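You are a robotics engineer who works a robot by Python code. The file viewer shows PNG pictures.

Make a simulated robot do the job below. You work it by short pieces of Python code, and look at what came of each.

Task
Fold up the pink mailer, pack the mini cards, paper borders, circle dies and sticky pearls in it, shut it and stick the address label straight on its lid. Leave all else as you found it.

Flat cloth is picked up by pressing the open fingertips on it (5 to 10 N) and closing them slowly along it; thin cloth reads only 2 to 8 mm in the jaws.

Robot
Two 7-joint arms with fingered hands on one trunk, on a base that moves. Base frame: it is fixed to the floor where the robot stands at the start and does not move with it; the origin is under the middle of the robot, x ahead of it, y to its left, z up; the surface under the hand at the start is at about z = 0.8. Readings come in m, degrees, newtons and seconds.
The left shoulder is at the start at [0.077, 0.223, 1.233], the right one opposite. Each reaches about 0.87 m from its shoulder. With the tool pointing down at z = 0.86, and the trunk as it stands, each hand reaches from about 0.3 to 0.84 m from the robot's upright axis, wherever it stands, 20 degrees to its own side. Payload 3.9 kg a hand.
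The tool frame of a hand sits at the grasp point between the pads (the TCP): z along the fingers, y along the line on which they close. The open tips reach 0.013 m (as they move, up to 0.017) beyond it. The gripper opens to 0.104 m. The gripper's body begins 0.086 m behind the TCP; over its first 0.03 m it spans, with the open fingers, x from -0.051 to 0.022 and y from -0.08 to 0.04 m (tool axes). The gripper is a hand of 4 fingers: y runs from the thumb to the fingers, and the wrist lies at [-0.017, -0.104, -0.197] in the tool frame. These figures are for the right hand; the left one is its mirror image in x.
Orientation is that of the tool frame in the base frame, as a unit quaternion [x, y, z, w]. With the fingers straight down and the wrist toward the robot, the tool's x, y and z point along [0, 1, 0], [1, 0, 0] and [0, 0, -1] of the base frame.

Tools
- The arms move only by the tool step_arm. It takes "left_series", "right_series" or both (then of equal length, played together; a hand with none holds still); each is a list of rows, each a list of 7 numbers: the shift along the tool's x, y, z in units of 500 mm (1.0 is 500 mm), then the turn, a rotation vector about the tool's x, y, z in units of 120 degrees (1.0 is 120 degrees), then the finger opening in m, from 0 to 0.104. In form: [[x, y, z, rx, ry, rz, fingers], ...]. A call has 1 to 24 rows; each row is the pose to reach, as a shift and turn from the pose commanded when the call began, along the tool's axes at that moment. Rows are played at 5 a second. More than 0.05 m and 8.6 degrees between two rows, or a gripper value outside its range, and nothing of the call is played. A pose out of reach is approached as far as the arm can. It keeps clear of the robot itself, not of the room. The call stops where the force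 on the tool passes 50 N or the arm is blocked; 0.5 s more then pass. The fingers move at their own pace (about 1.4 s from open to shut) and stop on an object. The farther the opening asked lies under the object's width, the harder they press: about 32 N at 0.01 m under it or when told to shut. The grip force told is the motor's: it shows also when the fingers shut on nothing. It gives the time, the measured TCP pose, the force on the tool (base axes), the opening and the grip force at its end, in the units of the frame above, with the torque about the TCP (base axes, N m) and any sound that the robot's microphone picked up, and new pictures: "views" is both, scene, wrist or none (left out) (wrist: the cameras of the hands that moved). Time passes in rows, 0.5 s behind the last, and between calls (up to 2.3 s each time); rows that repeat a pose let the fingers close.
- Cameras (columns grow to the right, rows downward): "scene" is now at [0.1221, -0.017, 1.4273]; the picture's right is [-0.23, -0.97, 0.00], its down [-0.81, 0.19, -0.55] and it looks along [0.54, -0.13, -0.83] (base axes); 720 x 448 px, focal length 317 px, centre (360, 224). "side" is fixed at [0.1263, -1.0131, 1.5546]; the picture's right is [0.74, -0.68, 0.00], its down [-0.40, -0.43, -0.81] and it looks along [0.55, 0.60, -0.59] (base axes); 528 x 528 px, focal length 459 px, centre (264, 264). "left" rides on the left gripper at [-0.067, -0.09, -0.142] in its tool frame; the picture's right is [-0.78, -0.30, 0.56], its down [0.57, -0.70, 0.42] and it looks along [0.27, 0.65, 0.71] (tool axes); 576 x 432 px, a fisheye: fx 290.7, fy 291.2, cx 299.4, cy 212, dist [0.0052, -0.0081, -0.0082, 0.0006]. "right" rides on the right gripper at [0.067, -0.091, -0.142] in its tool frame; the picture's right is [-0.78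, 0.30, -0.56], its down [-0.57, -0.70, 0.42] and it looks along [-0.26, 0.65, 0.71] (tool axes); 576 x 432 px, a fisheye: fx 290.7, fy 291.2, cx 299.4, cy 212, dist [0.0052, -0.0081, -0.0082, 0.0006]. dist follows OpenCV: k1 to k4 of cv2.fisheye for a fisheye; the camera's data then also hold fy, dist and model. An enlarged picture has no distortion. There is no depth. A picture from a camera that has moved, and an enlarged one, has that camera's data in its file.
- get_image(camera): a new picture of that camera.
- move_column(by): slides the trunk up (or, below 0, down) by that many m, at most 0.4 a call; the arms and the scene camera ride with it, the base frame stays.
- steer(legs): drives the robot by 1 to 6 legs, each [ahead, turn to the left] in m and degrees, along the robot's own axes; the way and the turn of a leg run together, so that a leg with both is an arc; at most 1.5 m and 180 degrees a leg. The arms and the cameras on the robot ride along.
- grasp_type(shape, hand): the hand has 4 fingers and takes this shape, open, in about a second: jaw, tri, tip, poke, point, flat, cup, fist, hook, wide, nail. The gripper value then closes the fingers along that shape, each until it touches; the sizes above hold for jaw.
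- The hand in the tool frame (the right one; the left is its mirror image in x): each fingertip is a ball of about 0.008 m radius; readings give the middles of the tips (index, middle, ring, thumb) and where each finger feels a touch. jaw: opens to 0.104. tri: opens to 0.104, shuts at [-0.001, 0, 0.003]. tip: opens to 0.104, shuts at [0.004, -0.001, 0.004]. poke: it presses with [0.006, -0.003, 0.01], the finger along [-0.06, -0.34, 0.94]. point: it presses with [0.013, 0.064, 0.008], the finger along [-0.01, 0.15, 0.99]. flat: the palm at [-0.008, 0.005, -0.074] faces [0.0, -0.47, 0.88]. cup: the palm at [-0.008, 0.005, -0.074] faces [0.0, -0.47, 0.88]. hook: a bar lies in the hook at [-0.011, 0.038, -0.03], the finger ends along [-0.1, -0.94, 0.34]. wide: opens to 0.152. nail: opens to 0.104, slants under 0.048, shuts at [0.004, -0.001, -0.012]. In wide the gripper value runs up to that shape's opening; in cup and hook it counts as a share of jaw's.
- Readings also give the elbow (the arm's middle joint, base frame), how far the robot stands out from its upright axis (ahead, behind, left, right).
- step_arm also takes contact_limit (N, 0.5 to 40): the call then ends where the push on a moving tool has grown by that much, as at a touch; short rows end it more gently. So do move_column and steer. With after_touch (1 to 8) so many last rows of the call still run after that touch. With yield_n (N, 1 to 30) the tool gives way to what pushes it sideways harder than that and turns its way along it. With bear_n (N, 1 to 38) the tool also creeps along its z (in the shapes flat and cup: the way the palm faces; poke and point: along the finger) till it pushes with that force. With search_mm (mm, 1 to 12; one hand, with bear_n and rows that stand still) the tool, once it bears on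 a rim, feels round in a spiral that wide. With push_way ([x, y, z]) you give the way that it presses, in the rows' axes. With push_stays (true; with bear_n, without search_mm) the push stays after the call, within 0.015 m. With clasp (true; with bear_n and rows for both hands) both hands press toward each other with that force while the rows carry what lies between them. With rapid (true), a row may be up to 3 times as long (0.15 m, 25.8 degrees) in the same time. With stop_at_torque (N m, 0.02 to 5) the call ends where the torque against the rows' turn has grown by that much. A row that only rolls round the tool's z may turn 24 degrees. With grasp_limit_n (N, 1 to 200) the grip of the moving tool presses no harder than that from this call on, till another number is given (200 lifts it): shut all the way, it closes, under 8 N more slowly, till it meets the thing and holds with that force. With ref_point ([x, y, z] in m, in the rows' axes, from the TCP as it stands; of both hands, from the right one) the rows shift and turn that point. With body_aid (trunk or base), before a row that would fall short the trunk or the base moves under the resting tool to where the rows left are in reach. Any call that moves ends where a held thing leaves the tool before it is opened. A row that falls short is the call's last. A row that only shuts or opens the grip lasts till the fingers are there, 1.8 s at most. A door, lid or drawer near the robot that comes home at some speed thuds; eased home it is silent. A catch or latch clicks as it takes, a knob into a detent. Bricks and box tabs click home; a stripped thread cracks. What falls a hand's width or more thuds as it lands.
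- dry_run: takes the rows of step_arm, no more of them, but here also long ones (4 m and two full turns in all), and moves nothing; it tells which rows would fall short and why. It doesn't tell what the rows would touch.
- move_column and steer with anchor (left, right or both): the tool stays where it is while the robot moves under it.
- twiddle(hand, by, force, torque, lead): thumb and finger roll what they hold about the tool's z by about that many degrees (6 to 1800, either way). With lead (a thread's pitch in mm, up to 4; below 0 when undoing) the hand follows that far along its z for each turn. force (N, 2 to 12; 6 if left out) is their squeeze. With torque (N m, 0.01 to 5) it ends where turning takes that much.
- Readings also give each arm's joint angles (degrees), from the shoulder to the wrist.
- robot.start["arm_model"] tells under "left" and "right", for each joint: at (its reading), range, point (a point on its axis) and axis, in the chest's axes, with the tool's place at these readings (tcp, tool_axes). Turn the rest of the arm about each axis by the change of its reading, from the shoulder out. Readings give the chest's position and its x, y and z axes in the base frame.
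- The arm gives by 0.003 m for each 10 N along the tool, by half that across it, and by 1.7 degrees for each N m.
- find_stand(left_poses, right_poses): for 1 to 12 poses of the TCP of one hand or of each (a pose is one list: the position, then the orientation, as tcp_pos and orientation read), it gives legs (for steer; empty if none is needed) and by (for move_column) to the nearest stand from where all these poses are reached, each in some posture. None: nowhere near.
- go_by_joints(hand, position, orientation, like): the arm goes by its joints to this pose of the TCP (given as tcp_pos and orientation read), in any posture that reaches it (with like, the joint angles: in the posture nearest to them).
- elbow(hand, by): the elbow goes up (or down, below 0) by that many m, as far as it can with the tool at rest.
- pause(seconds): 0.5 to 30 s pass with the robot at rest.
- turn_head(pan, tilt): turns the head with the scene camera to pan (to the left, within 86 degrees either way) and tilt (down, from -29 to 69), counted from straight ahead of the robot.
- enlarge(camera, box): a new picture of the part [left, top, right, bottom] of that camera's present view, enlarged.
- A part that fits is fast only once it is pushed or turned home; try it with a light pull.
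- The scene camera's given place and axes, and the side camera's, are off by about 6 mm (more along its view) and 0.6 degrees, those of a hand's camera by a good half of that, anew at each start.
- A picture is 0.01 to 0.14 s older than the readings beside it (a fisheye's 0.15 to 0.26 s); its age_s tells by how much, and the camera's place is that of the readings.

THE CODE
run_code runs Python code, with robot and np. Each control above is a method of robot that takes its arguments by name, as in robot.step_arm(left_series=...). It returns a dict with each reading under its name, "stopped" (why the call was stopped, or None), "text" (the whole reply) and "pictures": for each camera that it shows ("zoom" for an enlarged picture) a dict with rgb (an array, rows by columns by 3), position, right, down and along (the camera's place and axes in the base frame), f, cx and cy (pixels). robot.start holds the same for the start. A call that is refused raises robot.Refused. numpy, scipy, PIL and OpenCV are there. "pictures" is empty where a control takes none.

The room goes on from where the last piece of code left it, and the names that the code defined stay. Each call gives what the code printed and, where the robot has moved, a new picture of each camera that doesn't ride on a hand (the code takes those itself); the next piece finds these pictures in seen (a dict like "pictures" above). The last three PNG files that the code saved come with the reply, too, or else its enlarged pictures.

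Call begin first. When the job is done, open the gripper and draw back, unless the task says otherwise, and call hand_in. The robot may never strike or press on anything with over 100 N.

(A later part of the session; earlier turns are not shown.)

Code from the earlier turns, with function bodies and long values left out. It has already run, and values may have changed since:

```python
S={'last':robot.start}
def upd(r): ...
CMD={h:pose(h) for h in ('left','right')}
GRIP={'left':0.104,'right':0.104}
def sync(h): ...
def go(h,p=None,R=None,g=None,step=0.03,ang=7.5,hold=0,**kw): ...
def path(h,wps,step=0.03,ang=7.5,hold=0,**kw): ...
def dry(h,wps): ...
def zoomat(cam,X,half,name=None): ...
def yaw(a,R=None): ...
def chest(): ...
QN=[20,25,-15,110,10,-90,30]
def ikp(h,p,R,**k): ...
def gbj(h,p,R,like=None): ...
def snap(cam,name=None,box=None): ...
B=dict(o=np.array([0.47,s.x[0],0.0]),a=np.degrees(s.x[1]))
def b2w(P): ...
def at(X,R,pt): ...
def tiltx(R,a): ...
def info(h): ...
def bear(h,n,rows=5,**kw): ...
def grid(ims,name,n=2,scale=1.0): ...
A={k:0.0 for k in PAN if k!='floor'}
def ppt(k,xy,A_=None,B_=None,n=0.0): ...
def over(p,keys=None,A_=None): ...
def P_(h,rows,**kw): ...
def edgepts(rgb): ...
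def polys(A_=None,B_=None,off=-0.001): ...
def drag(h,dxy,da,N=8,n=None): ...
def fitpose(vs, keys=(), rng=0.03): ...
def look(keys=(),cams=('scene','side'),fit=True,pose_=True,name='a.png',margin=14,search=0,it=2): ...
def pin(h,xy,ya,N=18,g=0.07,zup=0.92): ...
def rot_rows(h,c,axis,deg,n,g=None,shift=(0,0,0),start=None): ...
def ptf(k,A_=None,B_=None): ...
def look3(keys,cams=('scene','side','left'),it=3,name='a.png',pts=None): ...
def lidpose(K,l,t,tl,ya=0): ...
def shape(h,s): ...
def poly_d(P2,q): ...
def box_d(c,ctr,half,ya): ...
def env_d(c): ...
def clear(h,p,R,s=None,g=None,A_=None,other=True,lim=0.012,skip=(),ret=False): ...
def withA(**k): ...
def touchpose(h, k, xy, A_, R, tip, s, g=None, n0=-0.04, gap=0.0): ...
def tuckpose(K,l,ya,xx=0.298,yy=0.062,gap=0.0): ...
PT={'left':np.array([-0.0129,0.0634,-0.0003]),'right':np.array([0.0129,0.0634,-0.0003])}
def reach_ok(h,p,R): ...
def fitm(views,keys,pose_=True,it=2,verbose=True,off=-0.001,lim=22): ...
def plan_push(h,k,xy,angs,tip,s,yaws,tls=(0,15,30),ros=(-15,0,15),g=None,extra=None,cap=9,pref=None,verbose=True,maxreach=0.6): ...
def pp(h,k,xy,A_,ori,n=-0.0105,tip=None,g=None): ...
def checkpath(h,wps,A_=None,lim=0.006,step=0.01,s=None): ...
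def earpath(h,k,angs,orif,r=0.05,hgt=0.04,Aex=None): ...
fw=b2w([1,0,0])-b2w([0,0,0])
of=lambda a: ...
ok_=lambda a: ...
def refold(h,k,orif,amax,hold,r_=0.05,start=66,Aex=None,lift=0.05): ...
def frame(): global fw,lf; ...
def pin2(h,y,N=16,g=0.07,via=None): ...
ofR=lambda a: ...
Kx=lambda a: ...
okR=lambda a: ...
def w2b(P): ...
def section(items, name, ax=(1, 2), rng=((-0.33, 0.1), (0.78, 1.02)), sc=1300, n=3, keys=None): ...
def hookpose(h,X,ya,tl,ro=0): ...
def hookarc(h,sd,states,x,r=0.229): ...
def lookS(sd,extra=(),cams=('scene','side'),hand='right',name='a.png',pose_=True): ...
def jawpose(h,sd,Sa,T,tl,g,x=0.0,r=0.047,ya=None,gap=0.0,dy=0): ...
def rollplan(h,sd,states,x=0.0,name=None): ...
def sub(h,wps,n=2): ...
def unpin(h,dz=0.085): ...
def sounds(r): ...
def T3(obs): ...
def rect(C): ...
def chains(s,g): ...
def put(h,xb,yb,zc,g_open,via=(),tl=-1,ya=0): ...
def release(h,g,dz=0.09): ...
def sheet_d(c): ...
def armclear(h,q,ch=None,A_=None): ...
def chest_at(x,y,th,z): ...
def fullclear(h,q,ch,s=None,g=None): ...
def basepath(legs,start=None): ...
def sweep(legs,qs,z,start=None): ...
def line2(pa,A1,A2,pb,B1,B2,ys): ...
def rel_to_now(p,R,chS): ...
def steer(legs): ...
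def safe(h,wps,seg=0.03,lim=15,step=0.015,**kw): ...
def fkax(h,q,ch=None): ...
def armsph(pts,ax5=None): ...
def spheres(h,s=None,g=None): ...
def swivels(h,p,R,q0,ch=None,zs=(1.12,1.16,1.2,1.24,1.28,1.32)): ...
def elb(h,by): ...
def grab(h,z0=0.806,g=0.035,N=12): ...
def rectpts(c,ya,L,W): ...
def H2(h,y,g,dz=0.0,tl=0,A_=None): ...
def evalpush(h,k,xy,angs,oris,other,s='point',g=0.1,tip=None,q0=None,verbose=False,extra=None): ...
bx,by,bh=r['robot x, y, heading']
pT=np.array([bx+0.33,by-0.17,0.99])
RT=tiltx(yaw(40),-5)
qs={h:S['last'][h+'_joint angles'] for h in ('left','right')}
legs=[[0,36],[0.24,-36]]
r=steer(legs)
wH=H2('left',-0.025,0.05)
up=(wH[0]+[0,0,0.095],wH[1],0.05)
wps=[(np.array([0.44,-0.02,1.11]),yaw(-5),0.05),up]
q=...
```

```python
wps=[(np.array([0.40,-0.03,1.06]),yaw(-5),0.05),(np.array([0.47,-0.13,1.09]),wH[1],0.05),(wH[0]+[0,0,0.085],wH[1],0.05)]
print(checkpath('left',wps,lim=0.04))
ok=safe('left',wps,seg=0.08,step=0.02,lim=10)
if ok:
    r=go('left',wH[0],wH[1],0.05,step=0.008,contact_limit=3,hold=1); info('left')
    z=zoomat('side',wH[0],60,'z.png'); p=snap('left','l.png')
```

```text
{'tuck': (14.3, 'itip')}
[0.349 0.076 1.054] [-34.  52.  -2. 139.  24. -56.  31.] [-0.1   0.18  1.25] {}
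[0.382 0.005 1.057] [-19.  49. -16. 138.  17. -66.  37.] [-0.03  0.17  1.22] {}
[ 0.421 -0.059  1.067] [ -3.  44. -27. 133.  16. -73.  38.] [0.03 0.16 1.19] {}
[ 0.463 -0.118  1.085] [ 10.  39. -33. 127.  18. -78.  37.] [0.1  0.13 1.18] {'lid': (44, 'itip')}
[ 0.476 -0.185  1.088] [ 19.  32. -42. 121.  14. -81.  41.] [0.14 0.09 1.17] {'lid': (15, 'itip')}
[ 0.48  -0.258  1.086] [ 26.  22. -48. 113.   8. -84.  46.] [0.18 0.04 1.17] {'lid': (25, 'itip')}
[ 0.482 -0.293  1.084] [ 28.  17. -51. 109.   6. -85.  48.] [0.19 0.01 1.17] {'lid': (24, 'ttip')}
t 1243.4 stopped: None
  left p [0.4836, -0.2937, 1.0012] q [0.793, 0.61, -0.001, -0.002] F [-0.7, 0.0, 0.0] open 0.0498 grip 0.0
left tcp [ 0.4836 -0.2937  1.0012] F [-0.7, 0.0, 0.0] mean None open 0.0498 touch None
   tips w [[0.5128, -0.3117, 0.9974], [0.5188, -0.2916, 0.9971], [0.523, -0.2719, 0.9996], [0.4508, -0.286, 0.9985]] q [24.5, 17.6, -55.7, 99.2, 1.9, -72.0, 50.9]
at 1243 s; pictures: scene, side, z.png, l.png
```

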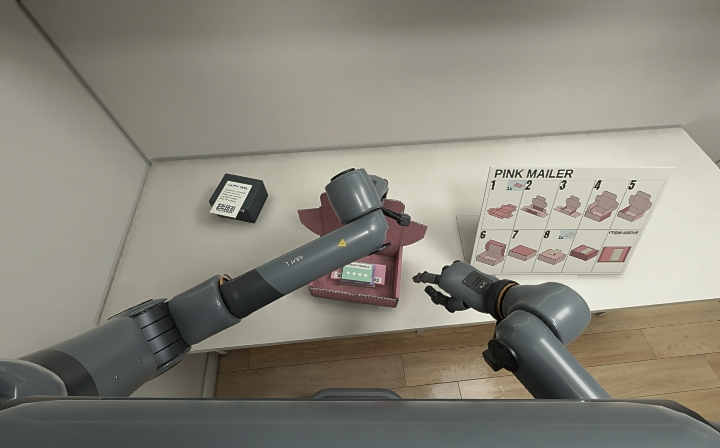

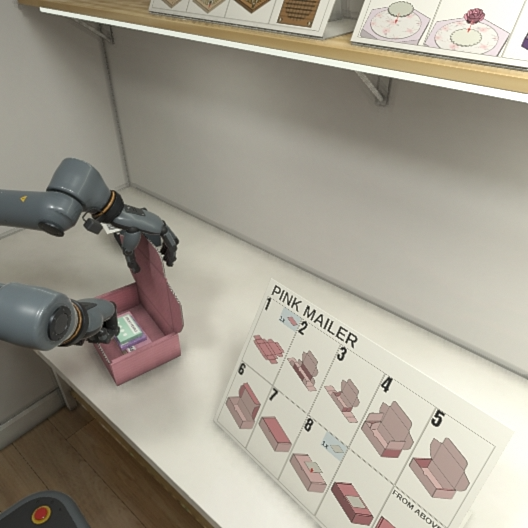

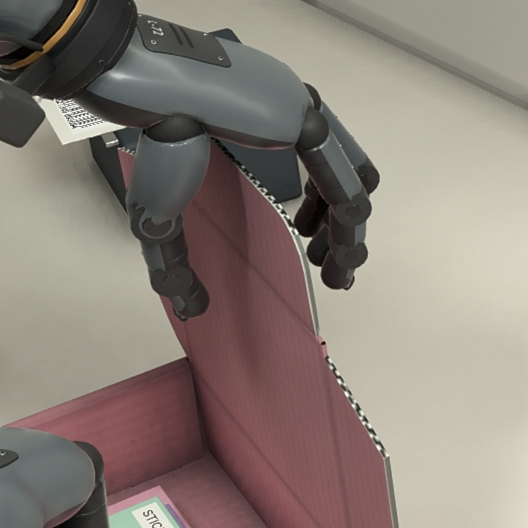

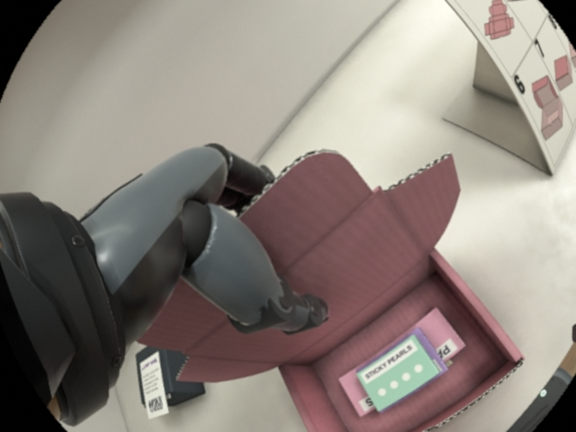

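```python
p,R=CMD['left']
rows=[(p,R,g) for g in (0.04,0.03,0.022,0.016,0.011,0.007,0.003,0.0,0.0,0.0,0.0)]
r=P_('left',rows,grasp_limit_n=30); info('left')
r=bear('left',9,rows=8,push_stays=True); info('left'); sync('left')
vs=look3(['K','lid','tuck','dR'],cams=('side','left'),pts=np.array([ppt('dR',(0.249,-0.153)),ppt('tuck',(0.334,-0.07)),b2w([-0.07,-0.11,0.87]),b2w([-0.07,0.1,0.87]),b2w([0.07,0.0,0.87])]))
```

```text
t 1247.7 stopped: None
  left p [0.4829, -0.2942, 1.0016] q [0.792, 0.611, 0.001, 0.0] F [0.8, -0.5, 2.5] open 0.007 grip 30.5
left tcp [ 0.4829 -0.2942  1.0016] F [0.8, -0.5, 2.5] mean [-0.05, -0.2, 0.45] open 0.007 touch [[-0.008, 0.0056, 0.0028], [0.0103, 0.0038, 0.0018], [0.0289, 0.0006, -0.0001], [0.0006, 0.0027, -0.0002]]
   tips w [[0.4916, -0.3057, 0.9978], [0.4943, -0.2863, 0.9996], [0.4991, -0.2673, 1.0014], [0.48, -0.2942, 1.0011]] q [24.4, 17.6, -55.7, 99.3, 1.7, -72.0, 51.1]
t 1249.5 stopped: None
  left p [0.4833, -0.2942, 1.0012] q [0.793, 0.609, 0.003, 0.003] F [-0.3, -0.4, 8.3] open 0.0071 grip 29.9
left tcp [ 0.4833 -0.2942  1.0012] F [-0.3, -0.4, 8.3] mean [0.24, -0.63, 7.49] open 0.0071 touch [[-0.0074, 0.0059, 0.0038], [0.0101, 0.0037, 0.0013], [0.0291, 0.0012, 0.0001], [0.0006, 0.0028, -0.0002]]
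   tips w [[0.492, -0.3057, 0.9975], [0.4947, -0.2864, 0.9993], [0.4982, -0.2674, 1.0021], [0.4804, -0.2942, 1.0007]] q [24.3, 17.7, -55.7, 99.1, 1.6, -71.4, 51.1]
fit med 1.03 mm o [ 0.4142 -0.2578] a -7.1 {'K': 90.9, 'lid': -2.5, 'tuck': 2.3, 'dR': 3.3}
fit med 1.03 mm o [ 0.4142 -0.2578] a -7.1 {'K': 90.9, 'lid': -2.5, 'tuck': 2.3, 'dR': 3.3}
at 1250 s; pictures: scene, side, a.png
```

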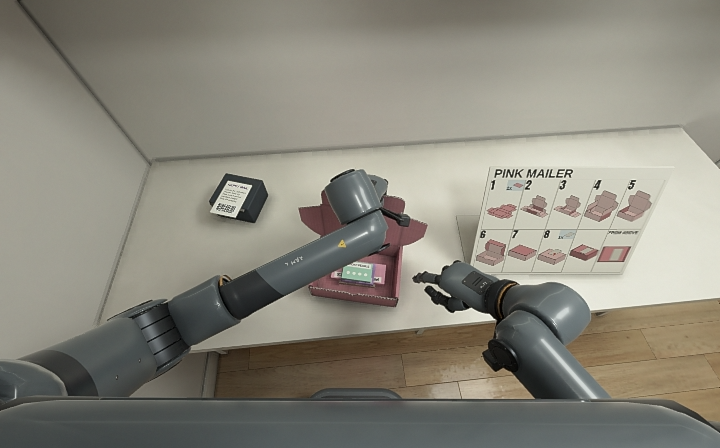

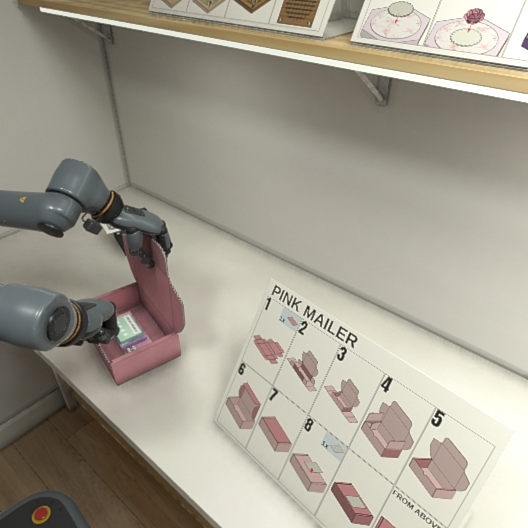

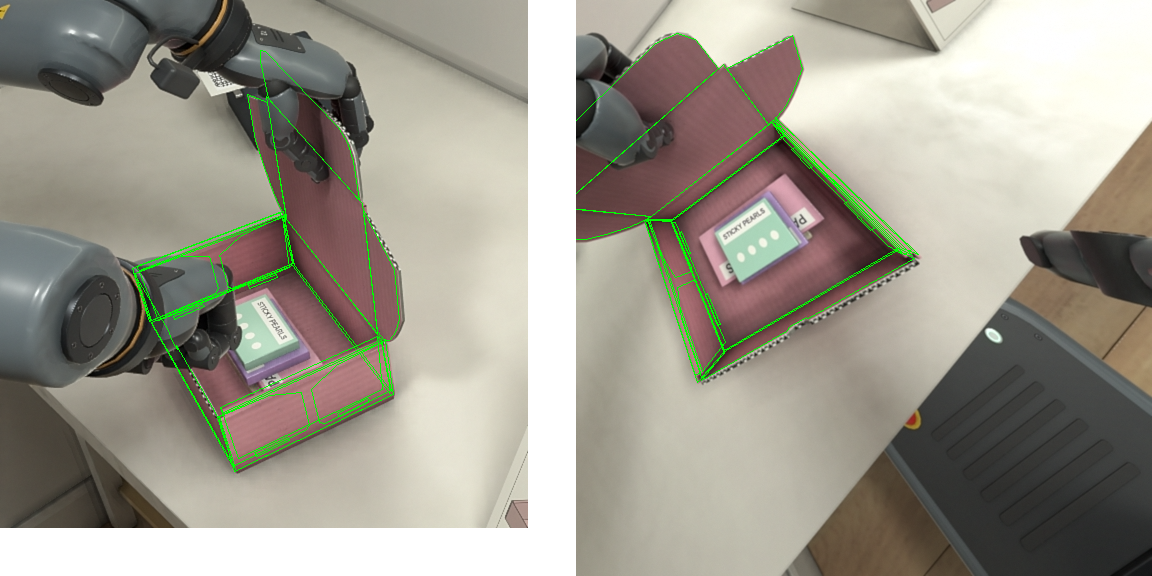

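```python
B['o']=np.array([0.4133,-0.259,0.]); B['a']=-7.0; frame()
xyR=(0.228,-0.140)
def oriR(a): return (np.interp(a,[0,60,120],[60,62,68]),np.interp(a,[0,60,120],[-10,-14,-18]),np.interp(a,[0,60],[10,0]))
g=GRIP['right']
w0=pp('right','dR',xyR,withA(dR=A['dR']),oriR(0),n=-0.022)
R0=w0[1]
wps=[(at(b2w([-0.01,-0.195,0.975]),R0,PT['right']),R0,g),(at(b2w([0.095,-0.185,0.965]),R0,PT['right']),R0,g),w0]
print(checkpath('right',wps,lim=0.06),dry('right',wps))
print(evalpush('right','dR',xyR,[-12,0,30,60,90,124],[oriR(a) for a in [-12,0,30,60,90,124]],True,q0=S['last']['right_joint angles'],verbose=True))
```

```text
{'dR': (10.6, 'ttip'), 'sheet': (27.7, 'r1'), 'lid': (38.1, 'itip'), 'tuck': (53.1, 'i2')} every row is in reach
right fingertips at the last pose, as now bent (base frame): [[0.489, -0.411, 0.958], [0.469, -0.493, 0.996], [0.483, -0.507, 0.997], [0.466, -0.44, 0.978]]
-12 (np.float64(60.0), np.float64(-10.0), np.float64(10.0)) [  5.  47. -24. 100.  81. -50. -40.] {'box': (34.0, 'itip'), 'hand': (91.3, 'i2'), 'sheetH': (57.4, 'palm'), 'self': (np.float64(-2.2), np.str_('i1')), 'sheetA': (86, 'plate'), 'ik': (np.float64(-0.0), ''), 'margin': (44, '')}
0 (np.float64(60.0), np.float64(-10.0), np.float64(10.0)) [  4.  48. -24. 102.  82. -49. -39.] {'box': (34.2, 'itip'), 'hand': (93.5, 'i2'), 'sheetH': (61.4, 'r2'), 'self': (np.float64(-0.7), np.str_('i1')), 'sheetA': (94, 'plate'), 'ik': (np.float64(-0.0), ''), 'margin': (42, '')}
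30 (np.float64(61.0), np.float64(-12.0), np.float64(5.0)) [ -1.  53. -27. 109.  79. -40. -39.] {'box': (34.7, 'itip'), 'hand': (94.1, 'i2'), 'sheetH': (77.3, 'r2'), 'self': (np.float64(0.5), np.str_('i1')), 'sheetA': (122, 'plate'), 'ik': (np.float64(-0.0), ''), 'margin': (35, '')}
60 (np.float64(62.0), np.float64(-14.0), np.float64(0.0)) [ -4.  58. -32. 115.  71. -29. -34.] {'box': (35.3, 'itip'), 'hand': (88.4, 'i2'), 'sheetH': (100.1, 'r2'), 'self': (np.float64(1.5), np.str_('i1')), 'sheetA': (144, 'plate'), 'ik': (np.float64(-0.0), ''), 'margin': (29, '')}
90 (np.float64(65.0), np.float64(-16.0), np.float64(0.0)) [  1.  61. -39. 115.  75. -25. -37.] {'box': (35.9, 'itip'), 'hand': (76.6, 'i2'), 'sheetH': (117.6, 'r2'), 'self': (np.float64(4.3), np.str_('i1')), 'sheetA': (138, 'plate'), 'ik': (np.float64(-0.0), ''), 'margin': (29, '')}
124 (np.float64(68.0), np.float64(-18.0), np.float64(0.0)) [  3.  57. -39. 112.  79. -27. -42.] {'box': (33.4, 'itip'), 'hand': (56.0, 'i2'), 'sheetH': (129.2, 'palm'), 'self': (np.float64(5.7), np.str_('i1')), 'sheetA': (122, 'plate'), 'ik': (np.float64(-0.0), ''), 'margin': (32, '')}
{'box': (33.4, 'itip', 124), 'hand': (56.0, 'i2', 124), 'sheetH': (57.4, 'palm', -12), 'self': (np.float64(-2.2), 'i1', -12), 'sheetA': (86, 'plate', -12), 'ik': (np.float64(-0.0), '', -12), 'margin': (29, '', 60)}
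at 1250 s; pictures: scene, side
```

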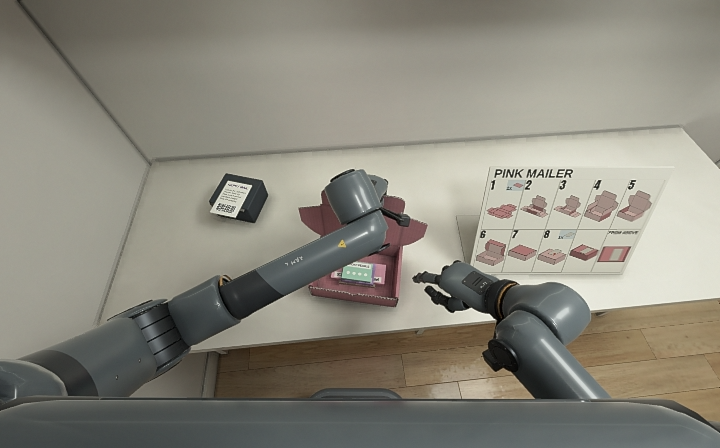

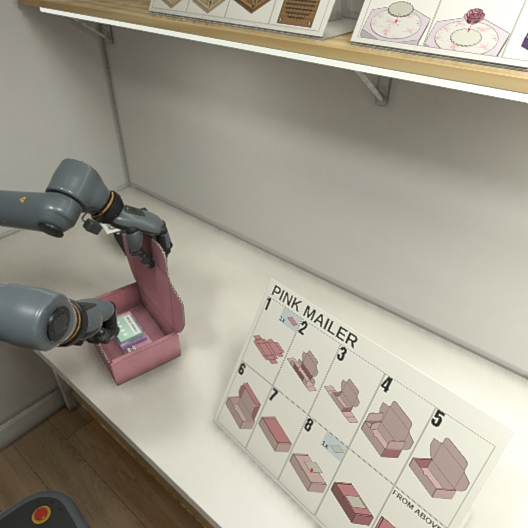

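```python
wps=[(at(b2w([-0.01,-0.185,0.985]),R0,PT['right']),R0,g),(at(b2w([0.06,-0.177,0.99]),R0,PT['right']),R0,g),(at(b2w([0.094,-0.168,0.985]),R0,PT['right']),R0,g),w0]
print(checkpath('right',wps,lim=0.06))
r=path('right',wps[:1],step=0.02,ang=5,hold=1)
print(r['right_joint angles'],r['right_elbow'])
r=path('right',wps[1:],step=0.008,hold=1,contact_limit=4); info('right'); info('left')
print(fullclear('right',r['right_joint angles'],chest()))
z=zoomat('left',ppt('dR',(0.22,-0.125)),110,'z.png')
```

```text
{'dR': (10.6, 'ttip'), 'sheet': (44.7, 'r2'), 'lid': (38.1, 'itip'), 'tuck': (53.1, 'i2')}
t 1251.3 stopped: None
  right p [0.3547, -0.4985, 0.9704] q [0.308, 0.944, 0.109, -0.053] F [0.6, -0.2, -0.1] open 0.0 grip 0.1
[-17.4, 58.8, -13.2, 119.9, 86.0, -45.3, -40.9] [-0.0089, -0.7267, 1.2501]
t 1258.3 stopped: None
  right p [0.4619, -0.468, 0.9445] q [0.308, 0.944, 0.109, -0.053] F [0.2, 0.1, 0.8] open 0.0 grip 0.0
right tcp [ 0.4619 -0.468   0.9445] F [0.2, 0.1, 0.8] mean None open 0.0 touch None
   tips w [[0.4894, -0.4112, 0.9578], [0.4684, -0.4934, 0.9958], [0.4825, -0.5069, 0.9971], [0.4662, -0.4401, 0.9786]] q [5.8, 47.9, -24.3, 99.6, 82.5, -49.3, -40.2]
left tcp [ 0.4831 -0.2942  1.0014] F [0.0, -0.7, 8.5] mean None open 0.0061 touch [[-0.0085, 0.0058, 0.0034], [0.0093, 0.0039, 0.0015], [0.0297, 0.0011, 0.0016], [0.0003, 0.0015, 0.0006]]
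   tips w [[0.4909, -0.3046, 0.9982], [0.4945, -0.2863, 0.9995], [0.4982, -0.2671, 1.0002], [0.4802, -0.2942, 1.0009]] q [24.3, 17.6, -55.7, 99.2, 1.5, -71.5, 51.1]
{'sheet': (54, 'rtip'), 'shelf': (325, 'barrel'), 'lid': (12, 'ttip'), 'lwall': (789, 'upper0.0'), 'table': (150, 'itip'), 'box': (89, 'itip')}
at 1258 s; pictures: scene, side, z.png
```

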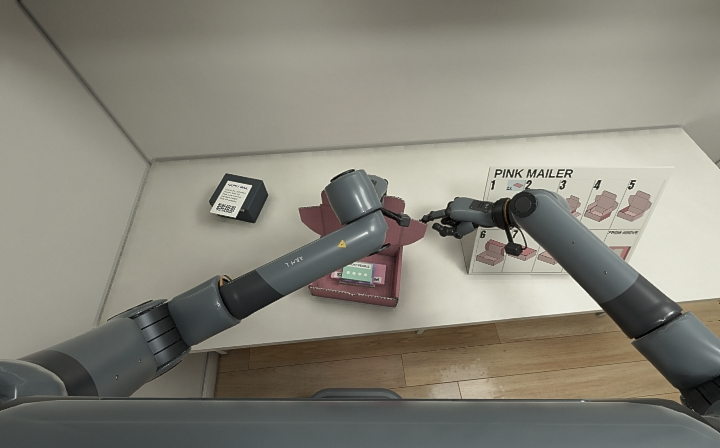

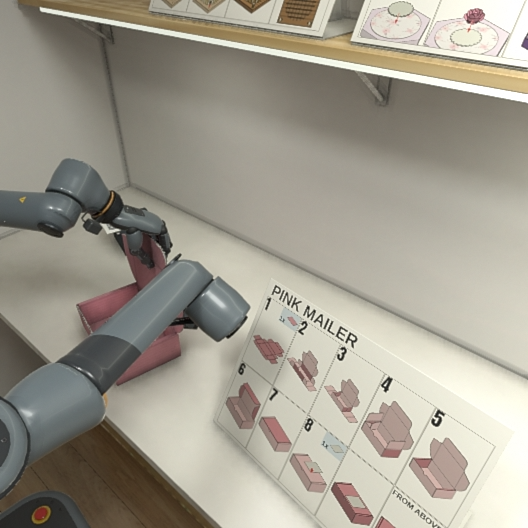

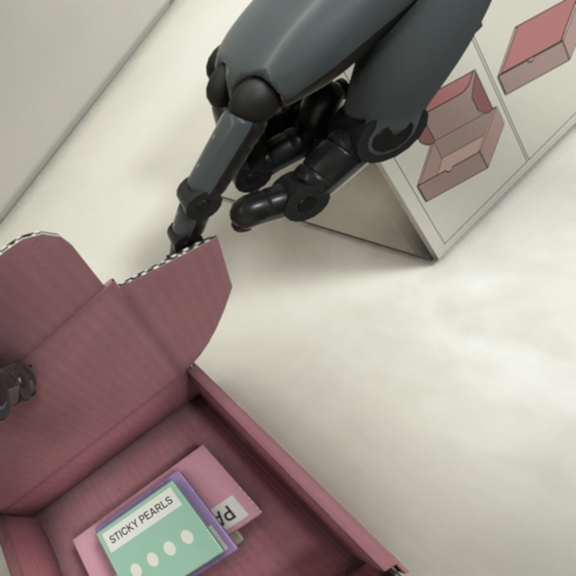

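```python
def arcrows(h,k,xy,a0,a1,ori,da=4,n=-0.0105):
    return [pp(h,k,xy,withA(**{k:a}),ori(a),n=n) for a in np.linspace(a0,a1,int(abs(a1-a0)/da)+1)]
rows=arcrows('right','dR',xyR,-8,60,oriR)
r=P_('right',rows+[rows[-1]]*2,contact_limit=14); info('right'); info('left')
z=zoomat('left',ppt('dR',(0.22,-0.11)),110,'z.png')
A['dR']=55
grid([z['rgb'],over(z,['lid','dR','tuck','K','rR'])],'z.png')
```

```text
t 1262.8 stopped: None
  right p [0.4153, -0.4502, 0.9435] q [0.299, 0.946, 0.119, 0.034] F [1.7, -1.8, -0.6] open 0.0962 grip 0.0
right tcp [ 0.4153 -0.4502  0.9435] F [1.7, -1.8, -0.6] mean [1.15, -1.97, 0.57] open 0.0962 touch [[0.0176, 0.0676, 0.004], None, None, None]
   tips w [[0.438, -0.3948, 0.9588], [0.4127, -0.4739, 0.996], [0.4264, -0.4873, 1.0001], [0.4138, -0.4212, 0.9769]] q [-7.8, 49.3, -23.9, 113.5, 70.4, -37.8, -39.6]
left tcp [ 0.4826 -0.2943  1.0012] F [-1.3, 1.3, 9.0] mean [-0.98, 0.73, 9.4] open 0.0062 touch [[-0.0083, 0.0054, 0.003], [0.0093, 0.0032, 0.0011], [0.0291, 0.0019, 0.0009], [0.0, 0.0023, 0.0008]]
   tips w [[0.4904, -0.3047, 0.998], [0.494, -0.2864, 0.9993], [0.4973, -0.2666, 1.0012], [0.4781, -0.294, 1.0003]] q [24.2, 17.7, -55.7, 99.2, 1.5, -71.6, 51.1]
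at 1263 s; pictures: scene, side, z.png
```

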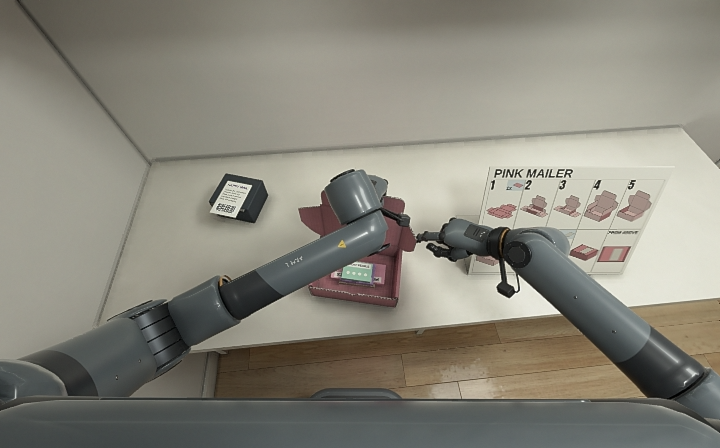

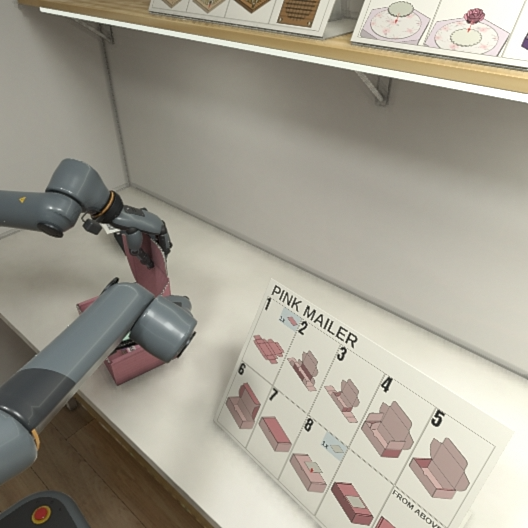

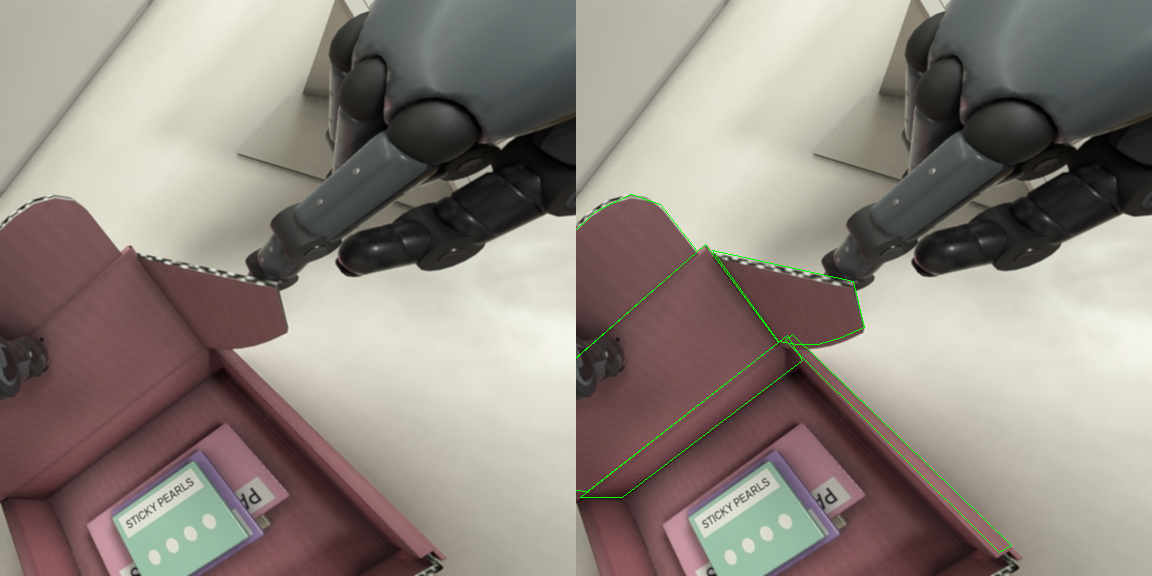

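```python
rows=arcrows('right','dR',xyR,64,126,oriR)
r=P_('right',rows+[rows[-1]]*2,contact_limit=12); info('right'); info('left')
z1=zoomat('left',ppt('dR',(0.22,-0.10)),110)
A['dR']=121
r=upd(robot.pause(seconds=4)); info('right')
rows=arcrows('right','dR',xyR,122,70,oriR,da=6)
r=P_('right',rows+[rows[-1]]*3); info('right')
z2=zoomat('left',ppt('dR',(0.22,-0.10)),110)
grid([over(z1,['lid','dR','rR']),over(z2,['lid','dR','rR'],withA(dR=92))],'z.png')
```

```text
t 1266.9 stopped: None
  right p [0.419, -0.4025, 0.9411] q [0.247, 0.956, 0.153, 0.039] F [-0.7, -1.2, 0.3] open 0.0 grip 0.1
right tcp [ 0.419  -0.4025  0.9411] F [-0.7, -1.2, 0.3] mean [-0.67, -2.61, 0.2] open 0.0 touch [[0.0089, 0.0699, 0.0056], None, None, None]
   tips w [[0.4357, -0.3441, 0.9607], [0.4169, -0.4293, 0.9921], [0.4318, -0.4414, 0.9961], [0.4132, -0.3757, 0.9759]] q [-3.3, 46.0, -28.1, 111.0, 74.9, -37.6, -47.1]
left tcp [ 0.483  -0.2944  1.0012] F [-0.5, -0.1, 9.8] mean [0.83, 0.19, 8.59] open 0.0063 touch [[-0.0074, 0.0052, 0.0023], [0.0101, 0.0038, 0.0021], [0.0293, 0.0012, -0.0003], [-0.0002, 0.0014, 0.0013]]
   tips w [[0.4908, -0.3048, 0.998], [0.4944, -0.2865, 0.9993], [0.4977, -0.2667, 1.0012], [0.4785, -0.2941, 1.0003]] q [24.3, 17.6, -55.7, 99.1, 1.5, -71.5, 51.1]
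right tcp [ 0.419  -0.4028  0.9409] F [-0.9, -0.3, 0.3] mean [-1.31, -1.46, 0.26] open 0.0962 touch [[0.0089, 0.0701, 0.0062], None, None, None]
   tips w [[0.4361, -0.3445, 0.9603], [0.4169, -0.4293, 0.992], [0.4318, -0.4414, 0.9961], [0.4131, -0.3759, 0.9755]] q [-3.3, 46.0, -28.1, 111.0, 74.9, -37.7, -47.2]
t 1273.5 stopped: None
  right p [0.4121, -0.4422, 0.9434] q [0.288, 0.949, 0.122, 0.036] F [0.1, -0.2, 0.1] open 0.0962 grip 0.0
right tcp [ 0.4121 -0.4422  0.9434] F [0.1, -0.2, 0.1] mean [0.08, 0.1, -0.03] open 0.0962 touch None
   tips w [[0.4348, -0.3848, 0.9594], [0.4096, -0.4661, 0.9958], [0.4236, -0.4792, 1.0], [0.4097, -0.4133, 0.9768]] q [-7.5, 49.5, -24.9, 113.8, 71.0, -37.3, -40.9]
at 1274 s; pictures: scene, side, z.png
```

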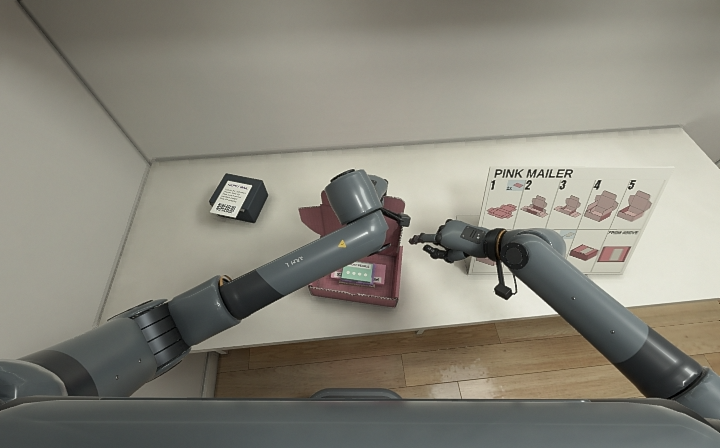

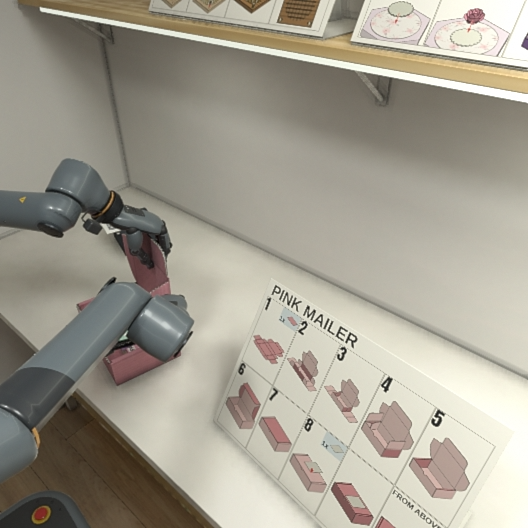

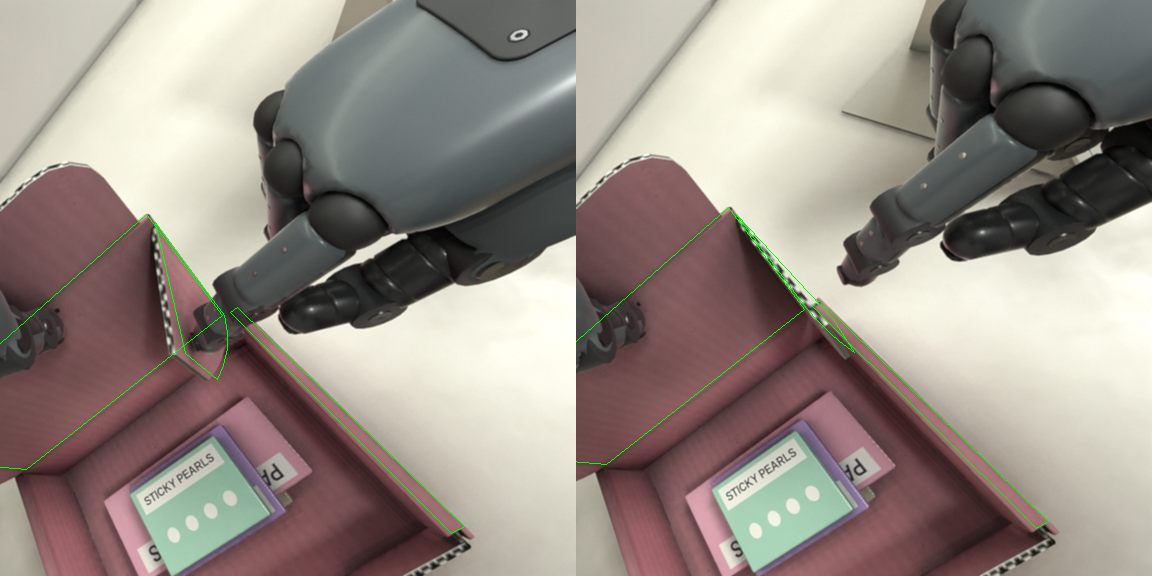

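```python
A['dR']=94
p,R=CMD['right']
r=path('right',[(p+[-0.02,-0.03,0.02],R,g),(np.array([0.33,-0.50,1.02]),tiltx(yaw(25),-5),g)],step=0.02,ang=6,quiet=True)
sync('left'); p,R=CMD['left']
r=P_('left',[(p+[0,0,0.0005],R,0.0)]*2+[(p+[0,0,0.001],R,gg) for gg in (0.012,0.02,0.035,0.05,0.05,0.05)],quiet=True); info('left')
wps=[(p+[0,0,0.085],R,0.05),(np.array([0.47,-0.13,1.09]),R,0.05),(np.array([0.39,-0.03,1.02]),tiltx(yaw(-35),-5),0.05)]
print(checkpath('left',wps,lim=0.03))
r=path('left',wps,step=0.02,ang=6,hold=1)
r=shape('left','point'); sync('left')
r=shape('right','jaw'); sync('right')
vs=look3(['K','lid','tuck','dL','dR'],cams=('scene','side'))
print(r['left_joint angles'],r['right_joint angles'])
```

```text
left tcp [ 0.4824 -0.2937  0.9957] F [-0.2, -0.1, 0.7] mean [0.12, 0.16, 0.04] open 0.0488 touch None
   tips w [[0.5104, -0.312, 0.9915], [0.5159, -0.2912, 0.9923], [0.5227, -0.2711, 0.9941], [0.4495, -0.285, 0.9925]] q [24.2, 17.7, -55.8, 98.8, 1.7, -71.4, 51.0]
{'lid': (18.7, 'itip'), 'tuck': (11.4, 'itip')}
t 1284.0 stopped: None
  left p [0.3895, -0.0289, 1.0166] q [0.886, 0.462, 0.015, 0.037] F [-0.3, 0.4, 0.3] open 0.0491 grip 0.0
left point 0.0 [[-0.0133, 0.0643, -0.0001], [0.0105, -0.0073, -0.0504], [0.03, -0.0108, -0.0568], [-0.022, 0.0324, -0.0264]]
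right jaw 0.0918 [[0.0124, 0.0567, 0.0032], [-0.0102, 0.0493, 0.0044], [-0.0333, 0.0513, 0.0025], [0.002, -0.0522, 0.0037]]
fit med 0.45 mm o [ 0.4134 -0.2598] a -7.4 {'K': 90.9, 'lid': -2.2, 'tuck': 3.8, 'dL': 0.6, 'dR': 96.5}
fit med 0.45 mm o [ 0.4134 -0.2598] a -7.4 {'K': 90.9, 'lid': -2.2, 'tuck': 3.8, 'dL': 0.6, 'dR': 96.5}
[-14.8, 60.2, -21.4, 130.9, 40.0, -43.3, 7.4] [-35.3, 40.7, -11.4, 140.0, 25.2, -50.0, 3.4]
at 1287 s; pictures: scene, side, a.png
```

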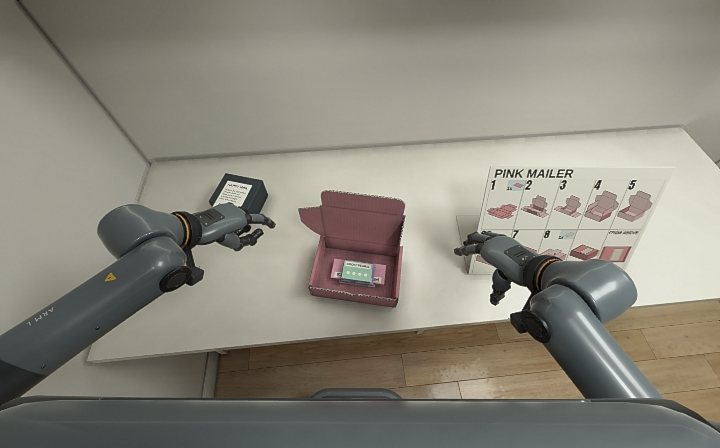

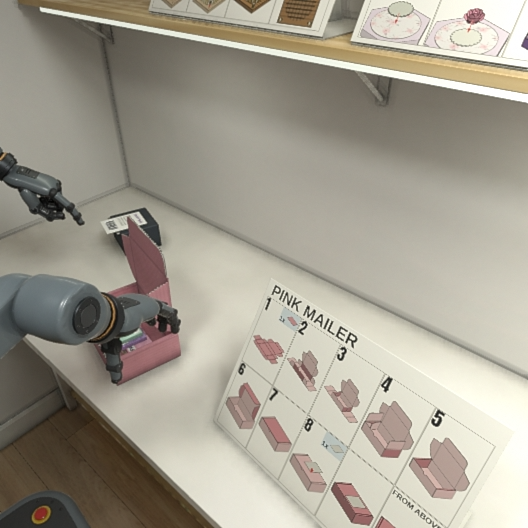

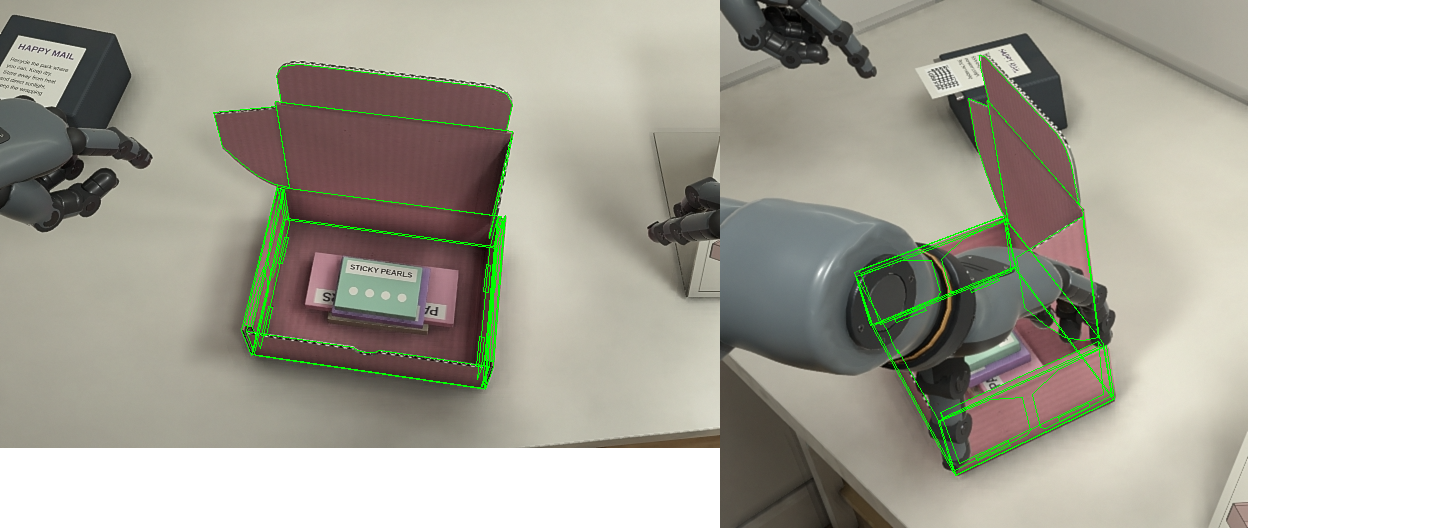

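```python
frame()
wH=H2('right',0.025,0.05)
wps=[(np.array([0.40,-0.45,1.07]),yaw(10),0.05),(np.array([0.46,-0.40,1.095]),wH[1],0.05),(wH[0]+[0,0,0.088],wH[1],0.05)]
print(checkpath('right',wps,lim=0.05),dry('right',wps+[wH]))
ok=safe('right',wps,seg=0.08,step=0.02,lim=10)
if ok:
    r=go('right',wH[0]-fw*0.002,wH[1],0.05,step=0.008,contact_limit=3,hold=1); info('right')
    p=snap('right','l.png')
```

```text
{'tuck': (26.4, 'itip')} every row is in reach
right fingertips at the last pose, as now bent (base frame): [[0.548, -0.233, 1.0], [0.547, -0.256, 0.999], [0.547, -0.28, 1.002], [0.43, -0.243, 1.001]]
[ 0.385 -0.459  1.06 ] [-17.  32. -20. 138.  11. -73.  22.] [-0.03 -0.63  1.16] {}
[ 0.437 -0.42   1.086] [ -1.  25. -27. 131.   3. -86.  32.] [ 0.05 -0.59  1.13] {'lid': (48, 'itip')}
[ 0.465 -0.362  1.095] [  9.  17. -33. 122.  -4. -91.  40.] [ 0.11 -0.55  1.13] {'lid': (26, 'itip')}
[ 0.482 -0.284  1.09 ] [ 19.  13. -42. 112.  -6. -92.  49.] [ 0.15 -0.52  1.14] {'lid': (28, 'itip')}
[ 0.49  -0.245  1.092] [ 26.  12. -47. 107.  -3. -93.  56.] [ 0.18 -0.51  1.16] {'lid': (30, 'itip')}
t 1297.8 stopped: None
  right p [0.4855, -0.2442, 1.0034] q [0.708, 0.706, -0.002, -0.002] F [-0.5, -0.7, 0.4] open 0.0497 grip 0.1
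right tcp [ 0.4855 -0.2442  1.0034] F [-0.5, -0.7, 0.4] mean None open 0.0497 touch None
   tips w [[0.5167, -0.2342, 0.9992], [0.5189, -0.2552, 0.9987], [0.5181, -0.2765, 1.0033], [0.4515, -0.2435, 1.0006]] q [20.6, 13.7, -51.9, 98.2, -7.1, -80.0, 60.6]
at 1298 s; pictures: scene, side, l.png
```

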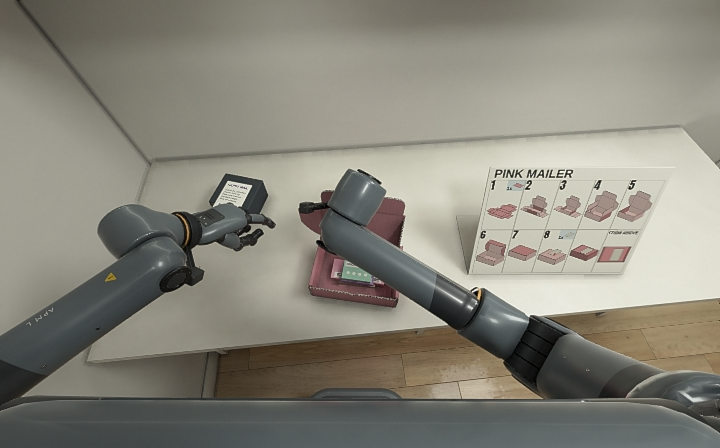

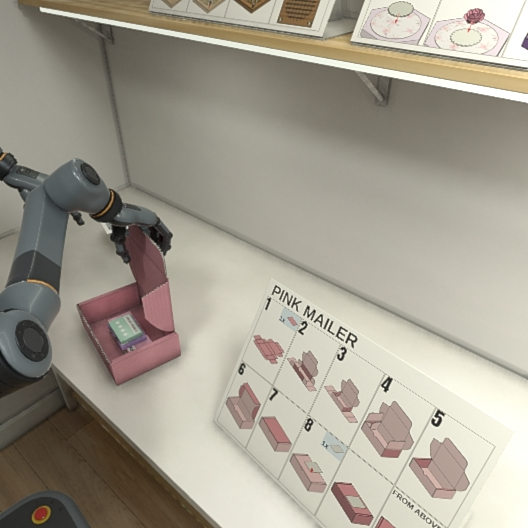

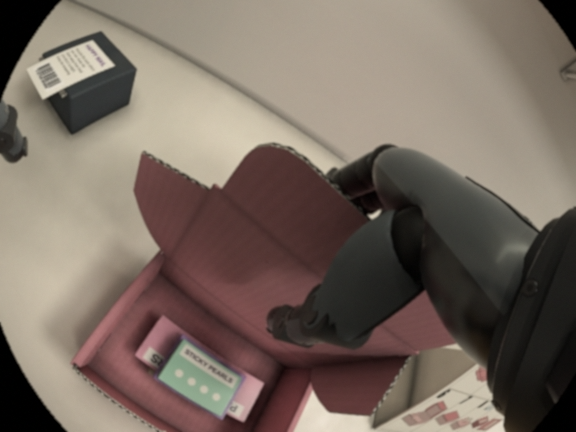

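```python
p,R=CMD['right']
rows=[(p,R,g) for g in (0.04,0.03,0.022,0.016,0.011,0.007,0.003,0.0,0.0,0.0,0.0)]
r=P_('right',rows,grasp_limit_n=30,quiet=True); info('right')
r=bear('right',9,rows=8,push_stays=True,quiet=True); info('right'); sync('right')
vs=look3(['K','lid','tuck','dL'],cams=('scene','side'),name=None); frame()
xyL=(0.228,0.140)
def oriL(a): o=oriR(a); return (-o[0],o[1],-o[2])
g=GRIP['left']
w0=pp('left','dL',xyL,withA(dL=A['dL']),oriL(0),n=-0.022); R0=w0[1]
wps=[(at(b2w([0.02,0.19,0.99]),R0,PT['left']),R0,g),(at(b2w([0.098,0.18,0.985]),R0,PT['left']),R0,g),w0]
print(checkpath('left',wps,lim=0.06),dry('left',wps))
print(evalpush('left','dL',xyL,[-12,0,30,60,90,124],[oriL(a) for a in [-12,0,30,60,90,124]],True,q0=S['last']['left_joint angles']))
r=path('left',wps[:1],step=0.02,ang=5,hold=1)
r=path('left',wps[1:],step=0.008,hold=1,contact_limit=4); info('left')
print(fullclear('left',r['left_joint angles'],chest()))
z=zoomat('right',ppt('dL',(0.22,0.125)),110,'z.png')
```

```text
right tcp [ 0.4858 -0.2439  1.0032] F [0.2, 0.1, -1.5] mean [0.05, 0.05, 0.03] open 0.0043 touch [[0.0084, 0.0055, 0.0032], [-0.011, 0.0029, 0.002], [-0.0294, 0.0001, -0.0002], [0.0002, 0.0015, 0.0004]]
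   tips w [[0.4961, -0.2357, 1.0007], [0.4948, -0.255, 1.0019], [0.4924, -0.2737, 1.0026], [0.482, -0.2444, 1.002]] q [20.6, 13.7, -52.0, 98.2, -7.2, -79.9, 60.7]
right tcp [ 0.4873 -0.2448  1.0027] F [-0.8, -1.8, 7.7] mean [0.35, -0.17, 7.5] open 0.0048 touch [[0.0087, 0.0046, 0.0027], [-0.0112, 0.0027, 0.0019], [-0.0293, 0.0003, -0.0001], [-0.0006, 0.0006, 0.0007]]
   tips w [[0.4976, -0.2366, 1.0003], [0.4963, -0.2559, 1.0014], [0.4938, -0.2746, 1.0021], [0.4842, -0.2435, 1.0014]] q [20.5, 13.7, -52.0, 97.9, -7.6, -79.3, 60.9]
fit med 0.75 mm o [ 0.4123 -0.2609] a -6.2 {'K': 90.9, 'lid': -2.2, 'tuck': 4.1, 'dL': -0.4}
fit med 0.75 mm o [ 0.4123 -0.2609] a -6.2 {'K': 90.9, 'lid': -2.2, 'tuck': 4.1, 'dL': -0.4}
{'dL': (9.3, 'ttip'), 'lid': (38.0, 'itip'), 'tuck': (53.0, 'i2')} every row is in reach
left fingertips at the last pose, as now bent (base frame): [[0.522, -0.132, 0.957], [0.522, -0.048, 0.996], [0.539, -0.038, 0.997], [0.507, -0.099, 0.978]]
{'box': (33.4, 'itip', 124), 'hand': (58.0, 'i2', 124), 'sheetH': (200, '', -12), 'self': (np.float64(-2.1), 'i1', -12), 'sheetA': (540, 'fore1.0', 124), 'ik': (np.float64(-0.0), '', -12), 'margin': (44, '', 90)}
t 1306.9 stopped: None
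  left p [0.4402, -0.0128, 0.9754] q [0.973, 0.197, -0.065, 0.101] F [0.0, 0.8, -0.7] open 0.096 grip 0.1
t 1312.4 stopped: None
  left p [0.5096, -0.0716, 0.944] q [0.973, 0.197, -0.065, 0.101] F [-0.2, -0.1, 0.6] open 0.096 grip 0.1
left tcp [ 0.5096 -0.0716  0.944 ] F [-0.2, -0.1, 0.6] mean None open 0.096 touch None
   tips w [[0.5232, -0.1329, 0.9568], [0.522, -0.0489, 0.9955], [0.5388, -0.0387, 0.9966], [0.5074, -0.0996, 0.9769]] q [25.8, 43.8, -34.6, 79.9, 95.7, -58.2, -56.9]
{'sheet': (555, 'plate'), 'shelf': (224, 'fore1.0'), 'lid': (9, 'ttip'), 'lwall': (180, 'upper1.0'), 'table': (150, 'itip'), 'box': (89, 'itip'), 'disp': (131, 'r2')}
at 1312 s; pictures: scene, side, z.png
```

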